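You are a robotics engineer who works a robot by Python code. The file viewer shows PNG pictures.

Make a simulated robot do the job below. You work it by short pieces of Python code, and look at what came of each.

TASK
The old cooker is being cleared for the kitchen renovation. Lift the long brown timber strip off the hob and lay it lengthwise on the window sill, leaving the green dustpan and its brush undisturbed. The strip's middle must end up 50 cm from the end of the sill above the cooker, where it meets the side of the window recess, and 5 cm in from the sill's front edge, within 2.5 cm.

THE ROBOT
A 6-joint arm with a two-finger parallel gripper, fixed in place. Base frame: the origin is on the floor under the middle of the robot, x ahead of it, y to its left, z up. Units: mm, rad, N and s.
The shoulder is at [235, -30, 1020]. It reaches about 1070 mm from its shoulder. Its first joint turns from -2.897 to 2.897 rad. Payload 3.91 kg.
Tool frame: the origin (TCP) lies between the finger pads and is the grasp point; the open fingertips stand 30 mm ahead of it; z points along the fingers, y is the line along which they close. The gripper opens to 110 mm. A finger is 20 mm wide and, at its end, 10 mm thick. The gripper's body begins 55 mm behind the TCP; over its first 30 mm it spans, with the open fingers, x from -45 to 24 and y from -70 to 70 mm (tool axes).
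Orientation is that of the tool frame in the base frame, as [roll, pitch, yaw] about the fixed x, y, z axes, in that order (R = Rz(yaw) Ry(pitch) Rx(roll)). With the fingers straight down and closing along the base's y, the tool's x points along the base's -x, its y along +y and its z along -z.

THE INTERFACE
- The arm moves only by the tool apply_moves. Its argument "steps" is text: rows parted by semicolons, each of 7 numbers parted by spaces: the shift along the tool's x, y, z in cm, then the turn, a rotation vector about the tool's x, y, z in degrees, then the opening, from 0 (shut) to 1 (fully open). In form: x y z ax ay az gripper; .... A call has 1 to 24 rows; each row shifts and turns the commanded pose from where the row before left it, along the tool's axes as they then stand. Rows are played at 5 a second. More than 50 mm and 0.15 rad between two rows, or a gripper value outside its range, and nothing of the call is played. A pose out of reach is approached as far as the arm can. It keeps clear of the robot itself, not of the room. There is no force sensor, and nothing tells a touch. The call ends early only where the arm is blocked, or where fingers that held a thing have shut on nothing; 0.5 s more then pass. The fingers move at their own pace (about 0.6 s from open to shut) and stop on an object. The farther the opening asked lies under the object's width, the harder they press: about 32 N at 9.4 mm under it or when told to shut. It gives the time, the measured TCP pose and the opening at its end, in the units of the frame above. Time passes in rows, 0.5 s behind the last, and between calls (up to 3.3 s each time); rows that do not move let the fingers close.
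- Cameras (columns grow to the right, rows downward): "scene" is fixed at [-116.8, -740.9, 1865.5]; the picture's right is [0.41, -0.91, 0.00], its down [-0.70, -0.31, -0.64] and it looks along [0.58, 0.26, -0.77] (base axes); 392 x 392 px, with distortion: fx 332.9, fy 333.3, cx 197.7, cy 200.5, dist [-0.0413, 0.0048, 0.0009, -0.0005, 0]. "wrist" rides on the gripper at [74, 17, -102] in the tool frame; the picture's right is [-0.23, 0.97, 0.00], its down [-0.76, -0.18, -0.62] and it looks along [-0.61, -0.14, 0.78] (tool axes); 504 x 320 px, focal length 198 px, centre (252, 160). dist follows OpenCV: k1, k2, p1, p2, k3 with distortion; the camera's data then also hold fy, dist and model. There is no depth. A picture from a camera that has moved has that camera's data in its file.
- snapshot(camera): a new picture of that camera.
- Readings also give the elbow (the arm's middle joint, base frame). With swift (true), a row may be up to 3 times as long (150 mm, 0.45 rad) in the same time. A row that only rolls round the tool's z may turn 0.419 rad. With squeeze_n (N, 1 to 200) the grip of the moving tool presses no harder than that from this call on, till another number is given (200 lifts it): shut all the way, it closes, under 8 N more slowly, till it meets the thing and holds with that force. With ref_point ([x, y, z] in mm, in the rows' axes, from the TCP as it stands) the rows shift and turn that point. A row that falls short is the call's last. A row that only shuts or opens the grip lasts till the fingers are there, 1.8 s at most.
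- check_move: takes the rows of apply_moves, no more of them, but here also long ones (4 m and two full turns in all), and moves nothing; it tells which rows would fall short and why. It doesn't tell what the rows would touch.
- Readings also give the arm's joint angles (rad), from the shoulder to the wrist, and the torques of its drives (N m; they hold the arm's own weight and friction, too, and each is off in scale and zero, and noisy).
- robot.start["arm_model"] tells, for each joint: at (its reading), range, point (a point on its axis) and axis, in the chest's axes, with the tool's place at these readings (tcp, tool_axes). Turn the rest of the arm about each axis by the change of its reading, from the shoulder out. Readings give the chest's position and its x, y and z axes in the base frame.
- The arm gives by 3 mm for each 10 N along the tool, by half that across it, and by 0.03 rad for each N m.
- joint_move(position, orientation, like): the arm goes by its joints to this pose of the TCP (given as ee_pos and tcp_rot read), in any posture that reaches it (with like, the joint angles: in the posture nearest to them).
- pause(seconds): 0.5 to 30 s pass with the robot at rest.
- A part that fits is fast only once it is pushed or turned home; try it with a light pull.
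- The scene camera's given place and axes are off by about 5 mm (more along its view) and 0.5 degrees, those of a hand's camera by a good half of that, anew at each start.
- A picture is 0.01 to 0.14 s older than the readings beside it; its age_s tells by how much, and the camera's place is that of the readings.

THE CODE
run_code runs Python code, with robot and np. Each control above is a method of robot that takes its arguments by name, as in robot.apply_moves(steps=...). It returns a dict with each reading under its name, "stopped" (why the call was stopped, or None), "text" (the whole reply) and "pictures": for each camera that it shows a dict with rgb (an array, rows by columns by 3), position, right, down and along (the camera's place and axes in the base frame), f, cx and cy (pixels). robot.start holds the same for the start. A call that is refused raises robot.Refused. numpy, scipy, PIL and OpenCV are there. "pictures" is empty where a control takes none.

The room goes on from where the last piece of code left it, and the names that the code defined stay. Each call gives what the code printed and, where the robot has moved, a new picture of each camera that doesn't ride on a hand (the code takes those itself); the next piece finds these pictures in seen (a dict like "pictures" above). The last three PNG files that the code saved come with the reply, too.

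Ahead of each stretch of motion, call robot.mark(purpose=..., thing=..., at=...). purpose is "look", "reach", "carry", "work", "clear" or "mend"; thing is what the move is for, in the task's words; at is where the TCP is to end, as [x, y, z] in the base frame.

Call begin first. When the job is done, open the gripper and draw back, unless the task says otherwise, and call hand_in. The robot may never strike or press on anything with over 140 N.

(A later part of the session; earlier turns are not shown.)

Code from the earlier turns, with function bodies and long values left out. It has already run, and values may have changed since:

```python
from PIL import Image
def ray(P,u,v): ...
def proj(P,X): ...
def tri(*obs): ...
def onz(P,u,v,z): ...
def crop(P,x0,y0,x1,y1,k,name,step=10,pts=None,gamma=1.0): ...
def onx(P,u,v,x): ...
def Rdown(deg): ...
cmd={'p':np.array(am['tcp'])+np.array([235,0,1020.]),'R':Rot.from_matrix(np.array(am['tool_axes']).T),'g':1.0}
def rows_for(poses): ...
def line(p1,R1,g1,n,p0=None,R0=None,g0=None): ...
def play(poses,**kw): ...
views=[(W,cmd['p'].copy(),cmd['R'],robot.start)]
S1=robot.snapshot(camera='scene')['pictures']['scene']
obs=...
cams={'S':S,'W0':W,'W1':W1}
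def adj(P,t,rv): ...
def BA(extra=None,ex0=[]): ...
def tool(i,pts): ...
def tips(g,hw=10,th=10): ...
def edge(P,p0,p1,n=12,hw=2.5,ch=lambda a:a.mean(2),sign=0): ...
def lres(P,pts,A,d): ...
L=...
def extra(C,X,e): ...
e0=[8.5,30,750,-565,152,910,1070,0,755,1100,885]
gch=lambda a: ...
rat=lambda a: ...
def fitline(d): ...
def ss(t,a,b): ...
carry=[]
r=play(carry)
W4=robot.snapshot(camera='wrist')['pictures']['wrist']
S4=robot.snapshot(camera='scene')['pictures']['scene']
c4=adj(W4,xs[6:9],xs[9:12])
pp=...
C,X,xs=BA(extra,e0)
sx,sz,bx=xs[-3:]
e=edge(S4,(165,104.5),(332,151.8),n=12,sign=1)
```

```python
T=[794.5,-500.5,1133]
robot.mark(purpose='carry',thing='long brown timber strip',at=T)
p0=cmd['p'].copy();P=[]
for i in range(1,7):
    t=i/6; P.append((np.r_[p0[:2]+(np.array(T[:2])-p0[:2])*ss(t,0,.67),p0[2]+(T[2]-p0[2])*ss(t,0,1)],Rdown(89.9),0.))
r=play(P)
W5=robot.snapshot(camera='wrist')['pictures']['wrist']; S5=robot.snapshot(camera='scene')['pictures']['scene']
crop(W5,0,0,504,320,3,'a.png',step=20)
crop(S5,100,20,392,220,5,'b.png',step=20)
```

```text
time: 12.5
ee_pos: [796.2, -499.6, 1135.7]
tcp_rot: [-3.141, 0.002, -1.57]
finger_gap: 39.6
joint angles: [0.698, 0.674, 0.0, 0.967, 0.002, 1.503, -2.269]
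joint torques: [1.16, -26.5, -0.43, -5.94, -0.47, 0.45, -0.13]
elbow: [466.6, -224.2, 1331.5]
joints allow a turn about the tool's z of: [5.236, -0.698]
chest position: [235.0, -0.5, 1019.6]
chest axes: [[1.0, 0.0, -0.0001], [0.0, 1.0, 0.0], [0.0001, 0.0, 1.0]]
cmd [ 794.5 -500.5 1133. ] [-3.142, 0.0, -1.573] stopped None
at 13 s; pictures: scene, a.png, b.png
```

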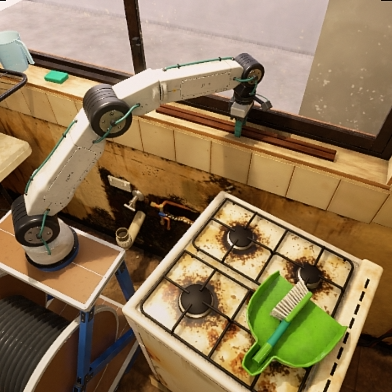

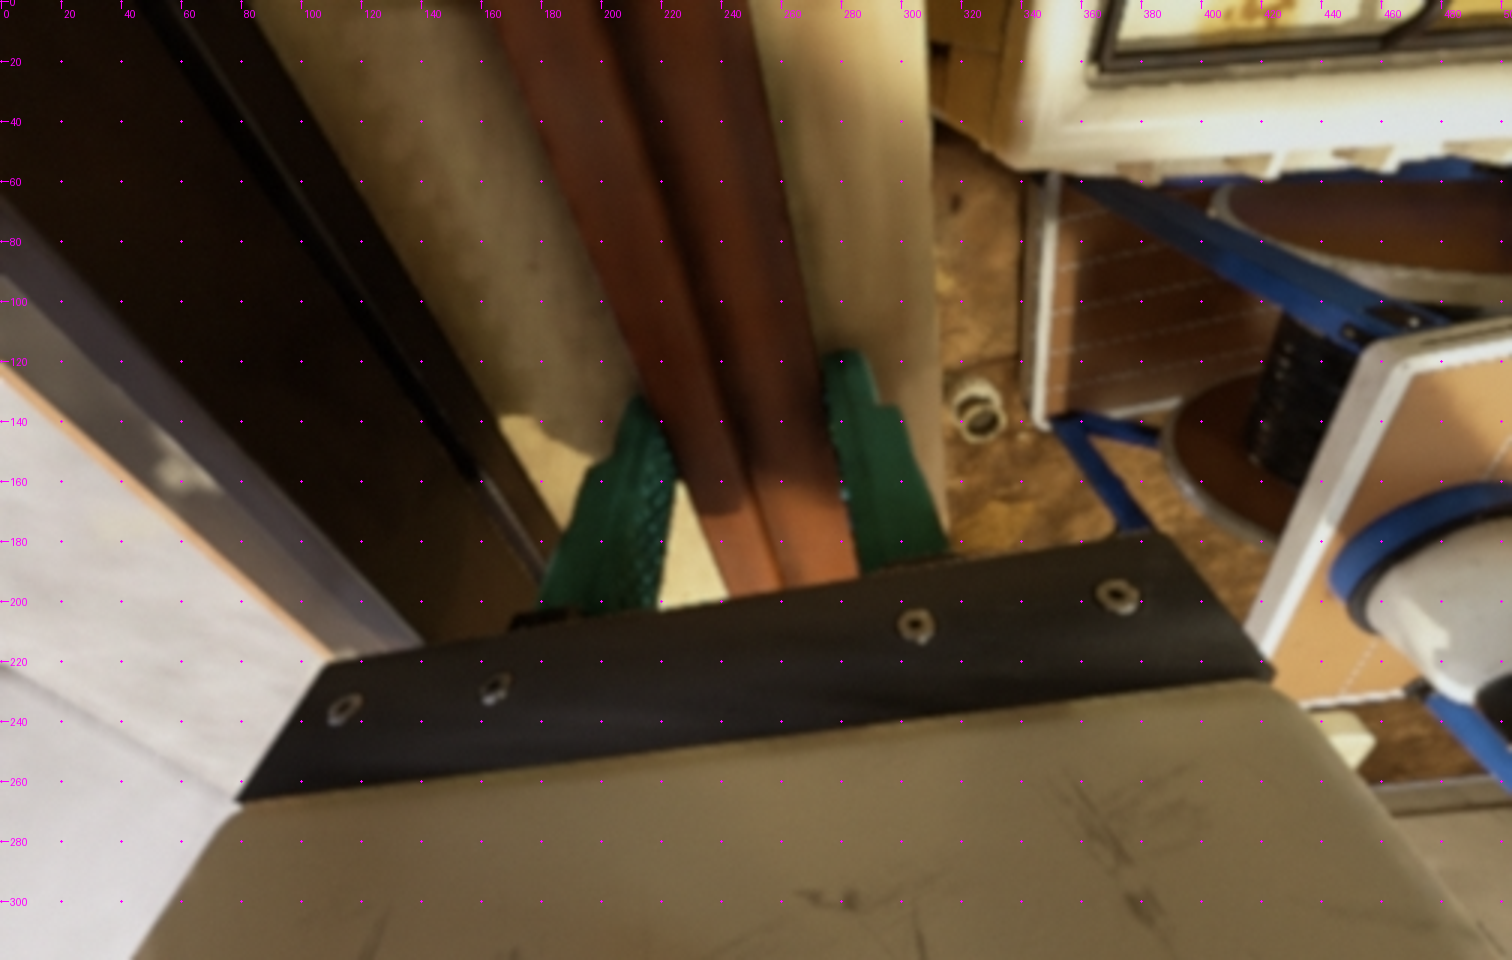

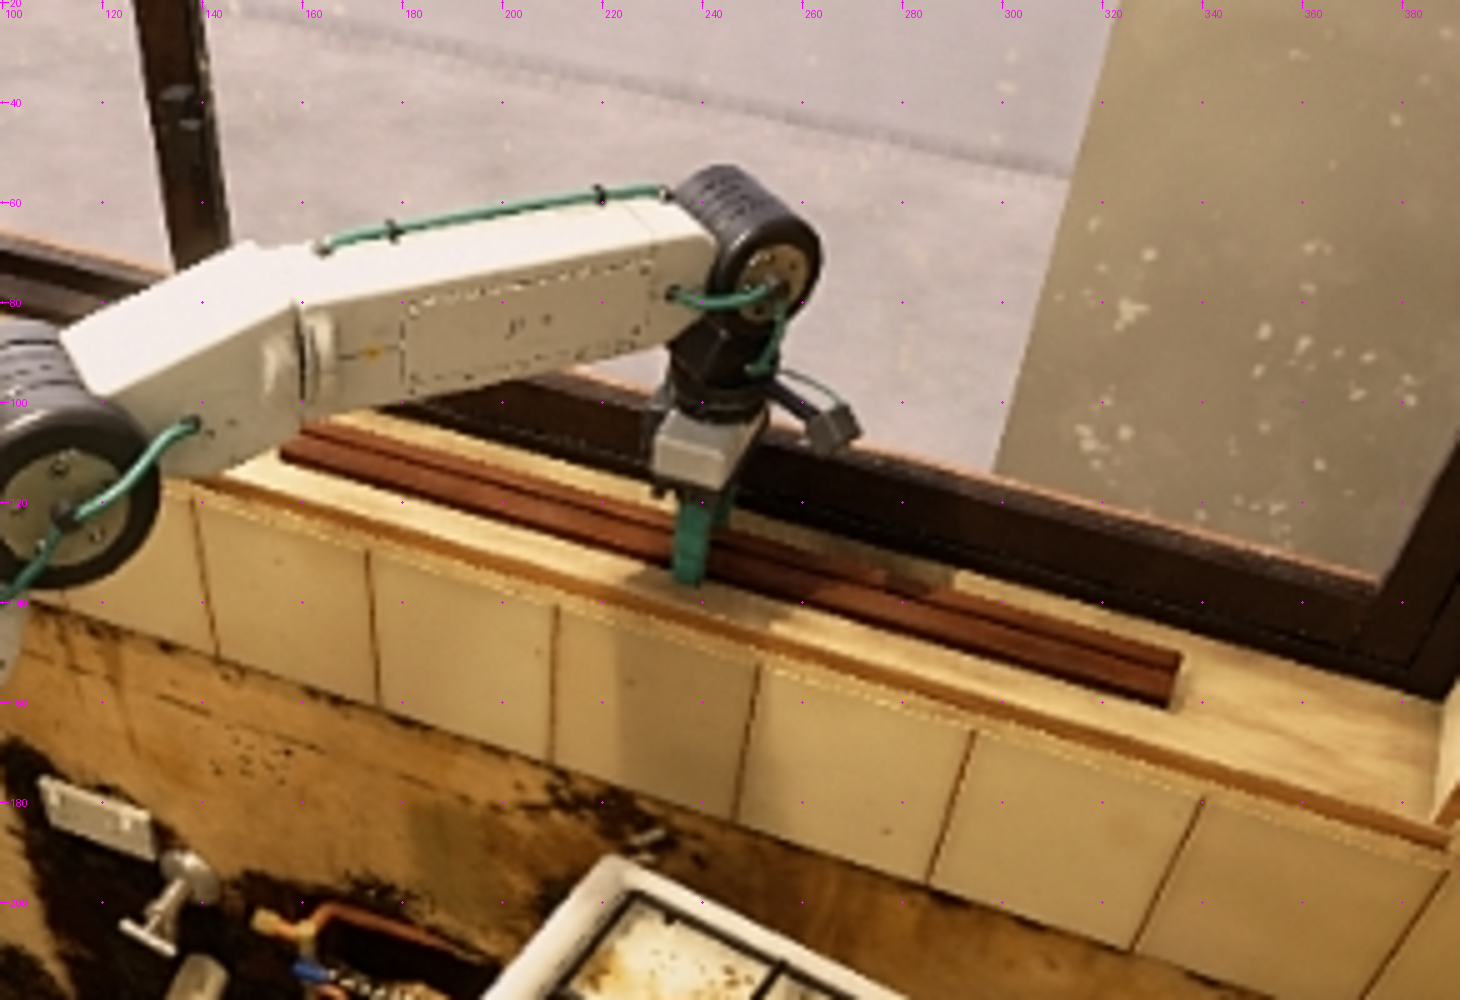

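```python
a=onz(C['S'],155.5,111.3,1105);b=onz(C['S'],333.5,161.3,1105);end=onz(C['S'],386,184.5,1105)
m=(a+b)/2;print(a,b,'from end',m[1]-end[1],'in from edge',m[0]+20-745)
if abs(m[1]-end[1]-500)<10 and abs(m[0]+20-745-50)<10:
    B=np.array([660,-500.5,1270.])
    robot.mark(purpose='clear',thing='long brown timber strip',at=B.tolist())
    R=Rdown(89.9);P=[(np.array(T),R,.55)]
    for i in range(1,11):
        t=i/10; P.append((np.array([T[0]+(B[0]-T[0])*ss(t,.3,1),T[1],T[2]+(B[2]-T[2])*ss(t,0,.85)]),R,.55+.45*ss(t,.5,1)))
    r=play(P)
    W6=robot.snapshot(camera='wrist')['pictures']['wrist']; S6=robot.snapshot(camera='scene')['pictures']['scene']
    crop(W6,0,0,504,320,3,'a.png',step=20)
    crop(S6,130,70,392,210,6,'b.png',step=10)
    Image.fromarray(np.abs(S6['rgb'].astype(int)-S1['rgb']).astype(np.uint8)).resize((784,784)).save('c.png')
```

```text
[ 779.3 -176.4 1105. ] [ 780.1 -833.  1105. ] from end 495.42478287963854 in from edge 54.693496354693025
time: 15.5
ee_pos: [658.9, -500.6, 1270.1]
tcp_rot: [3.141, -0.001, -1.575]
finger_gap: 109.5
joint angles: [0.836, 0.405, 0.0, 1.086, -0.002, 1.649, -2.407]
joint torques: [-0.65, -24.38, -0.63, -7.51, -0.11, -0.12, -0.12]
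elbow: [374.7, -185.4, 1400.1]
joints allow a turn about the tool's z of: [5.411, -0.524]
chest position: [235.0, -0.6, 1019.6]
chest axes: [[1.0, 0.0001, -0.0001], [-0.0001, 1.0, 0.0001], [0.0001, -0.0001, 1.0]]
cmd [ 660.  -500.5 1270. ] [-3.142, 0.0, -1.573] stopped None
at 16 s; pictures: scene, a.png, b.png, c.png
```

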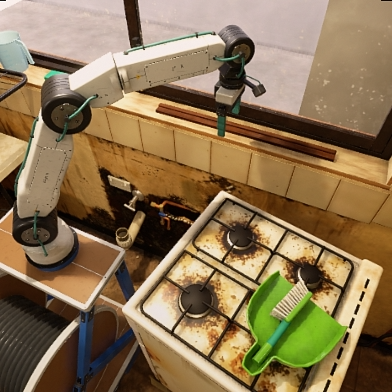

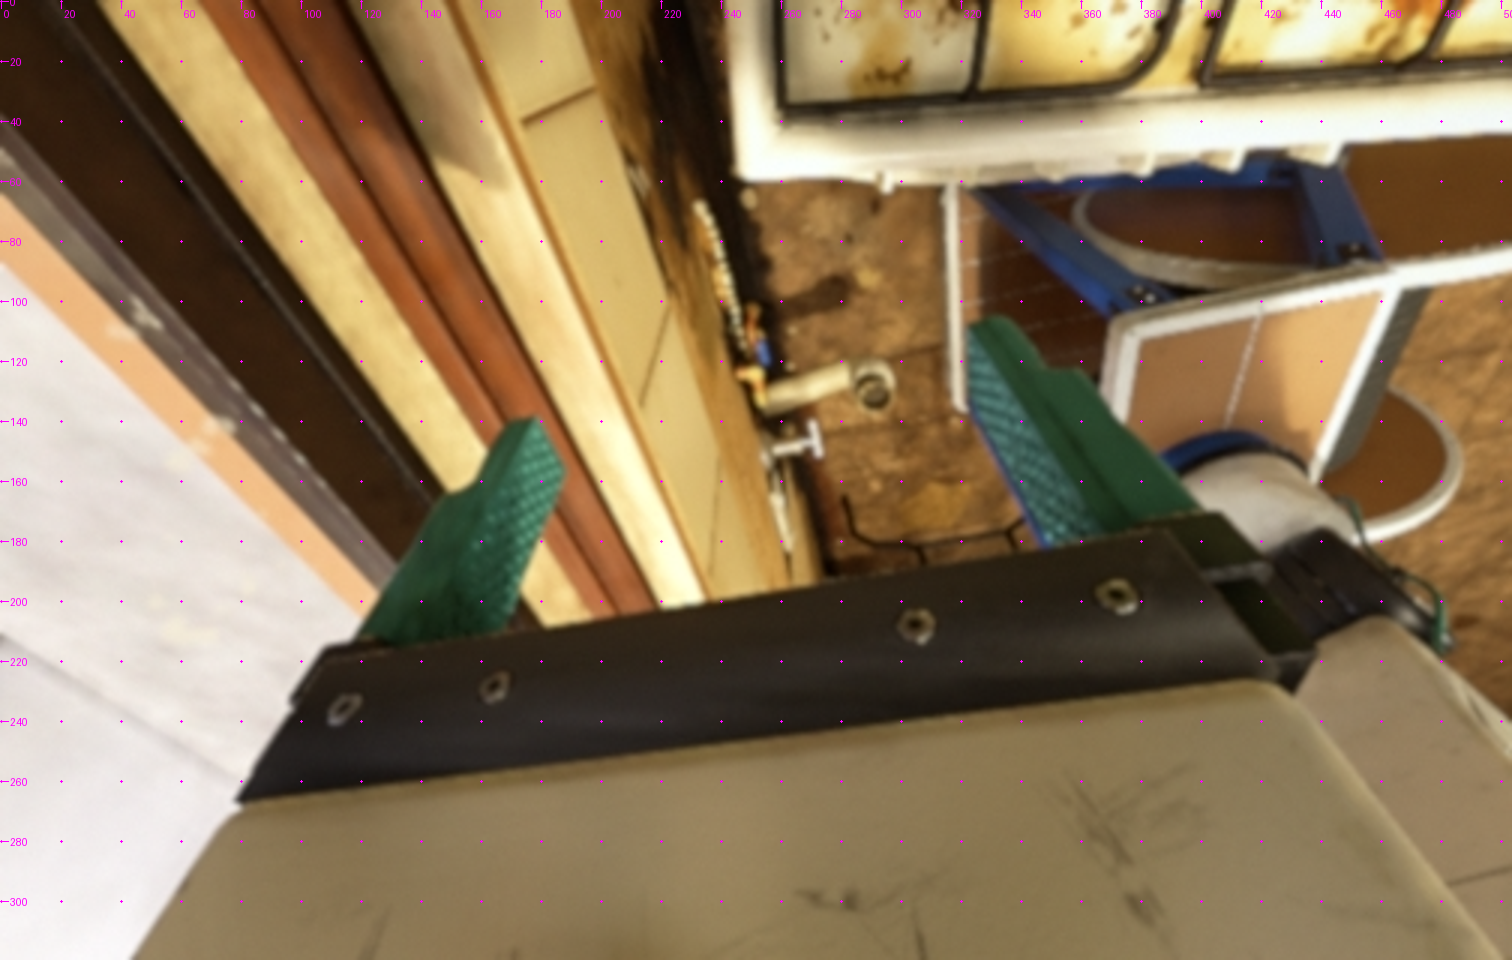

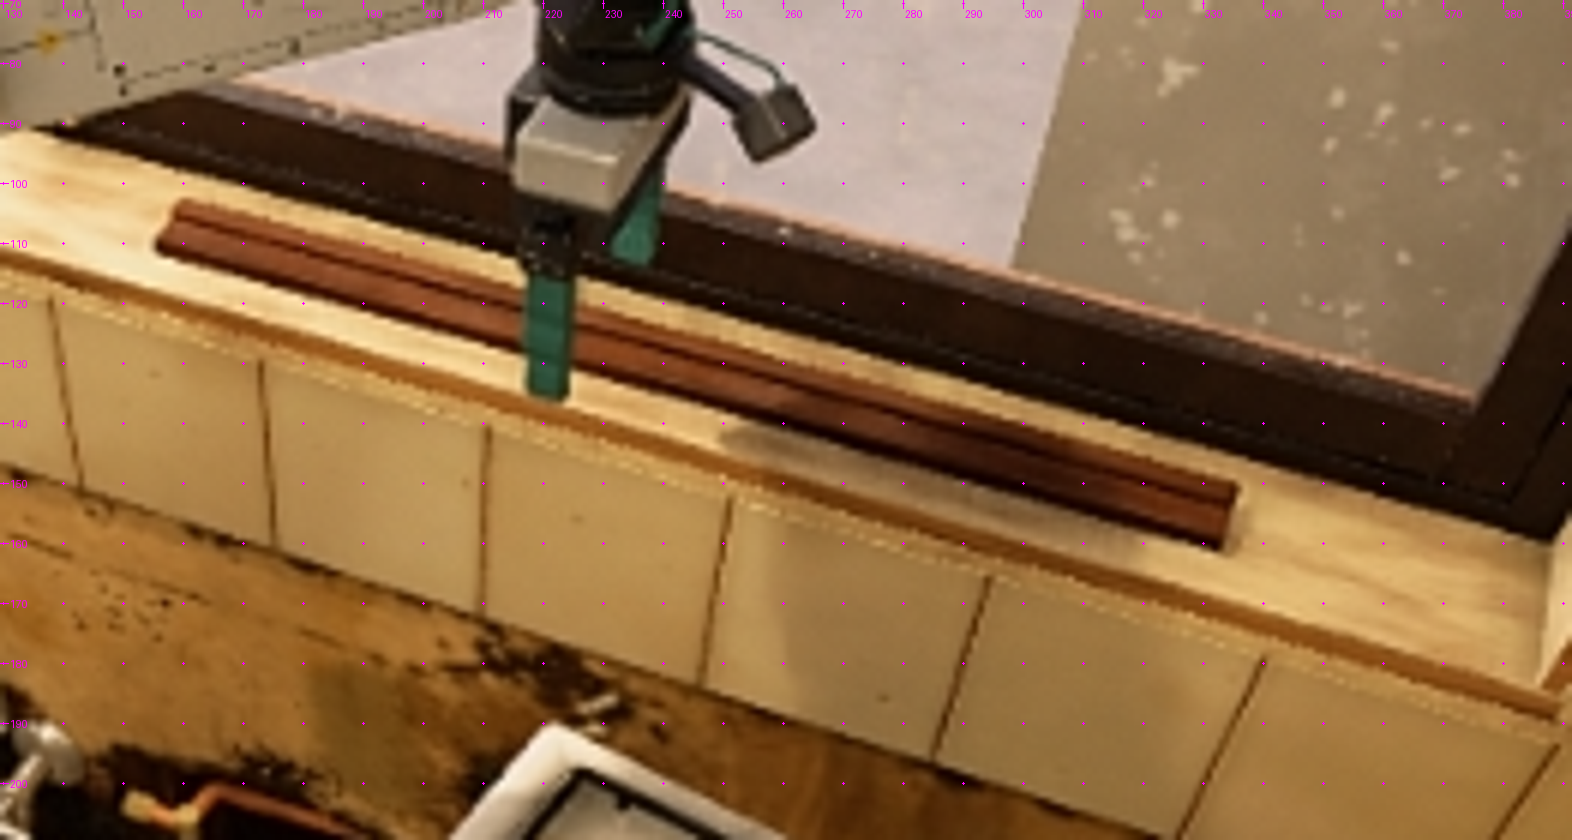

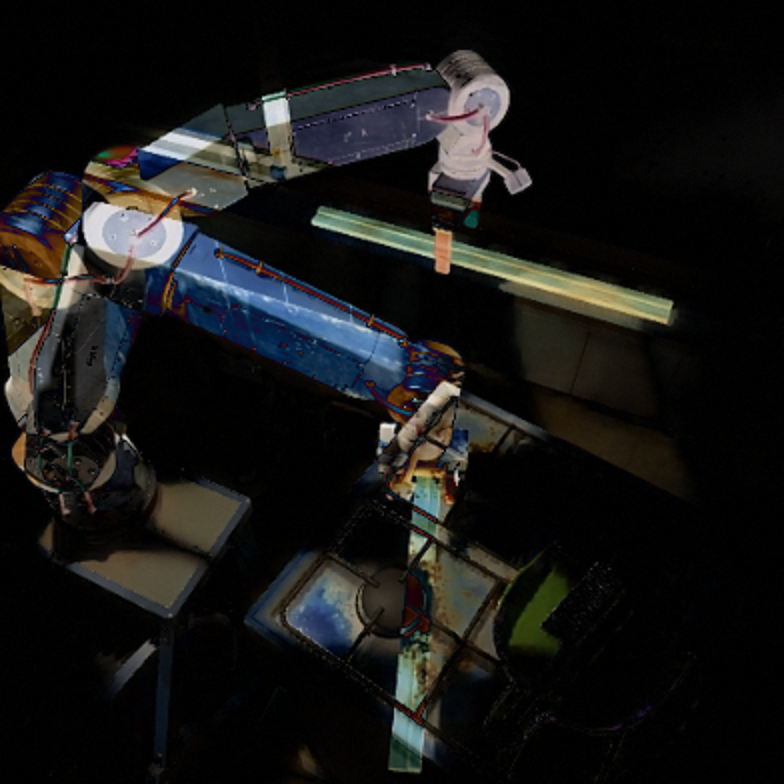

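Request:
hand_in()

```text
Handed in.
```

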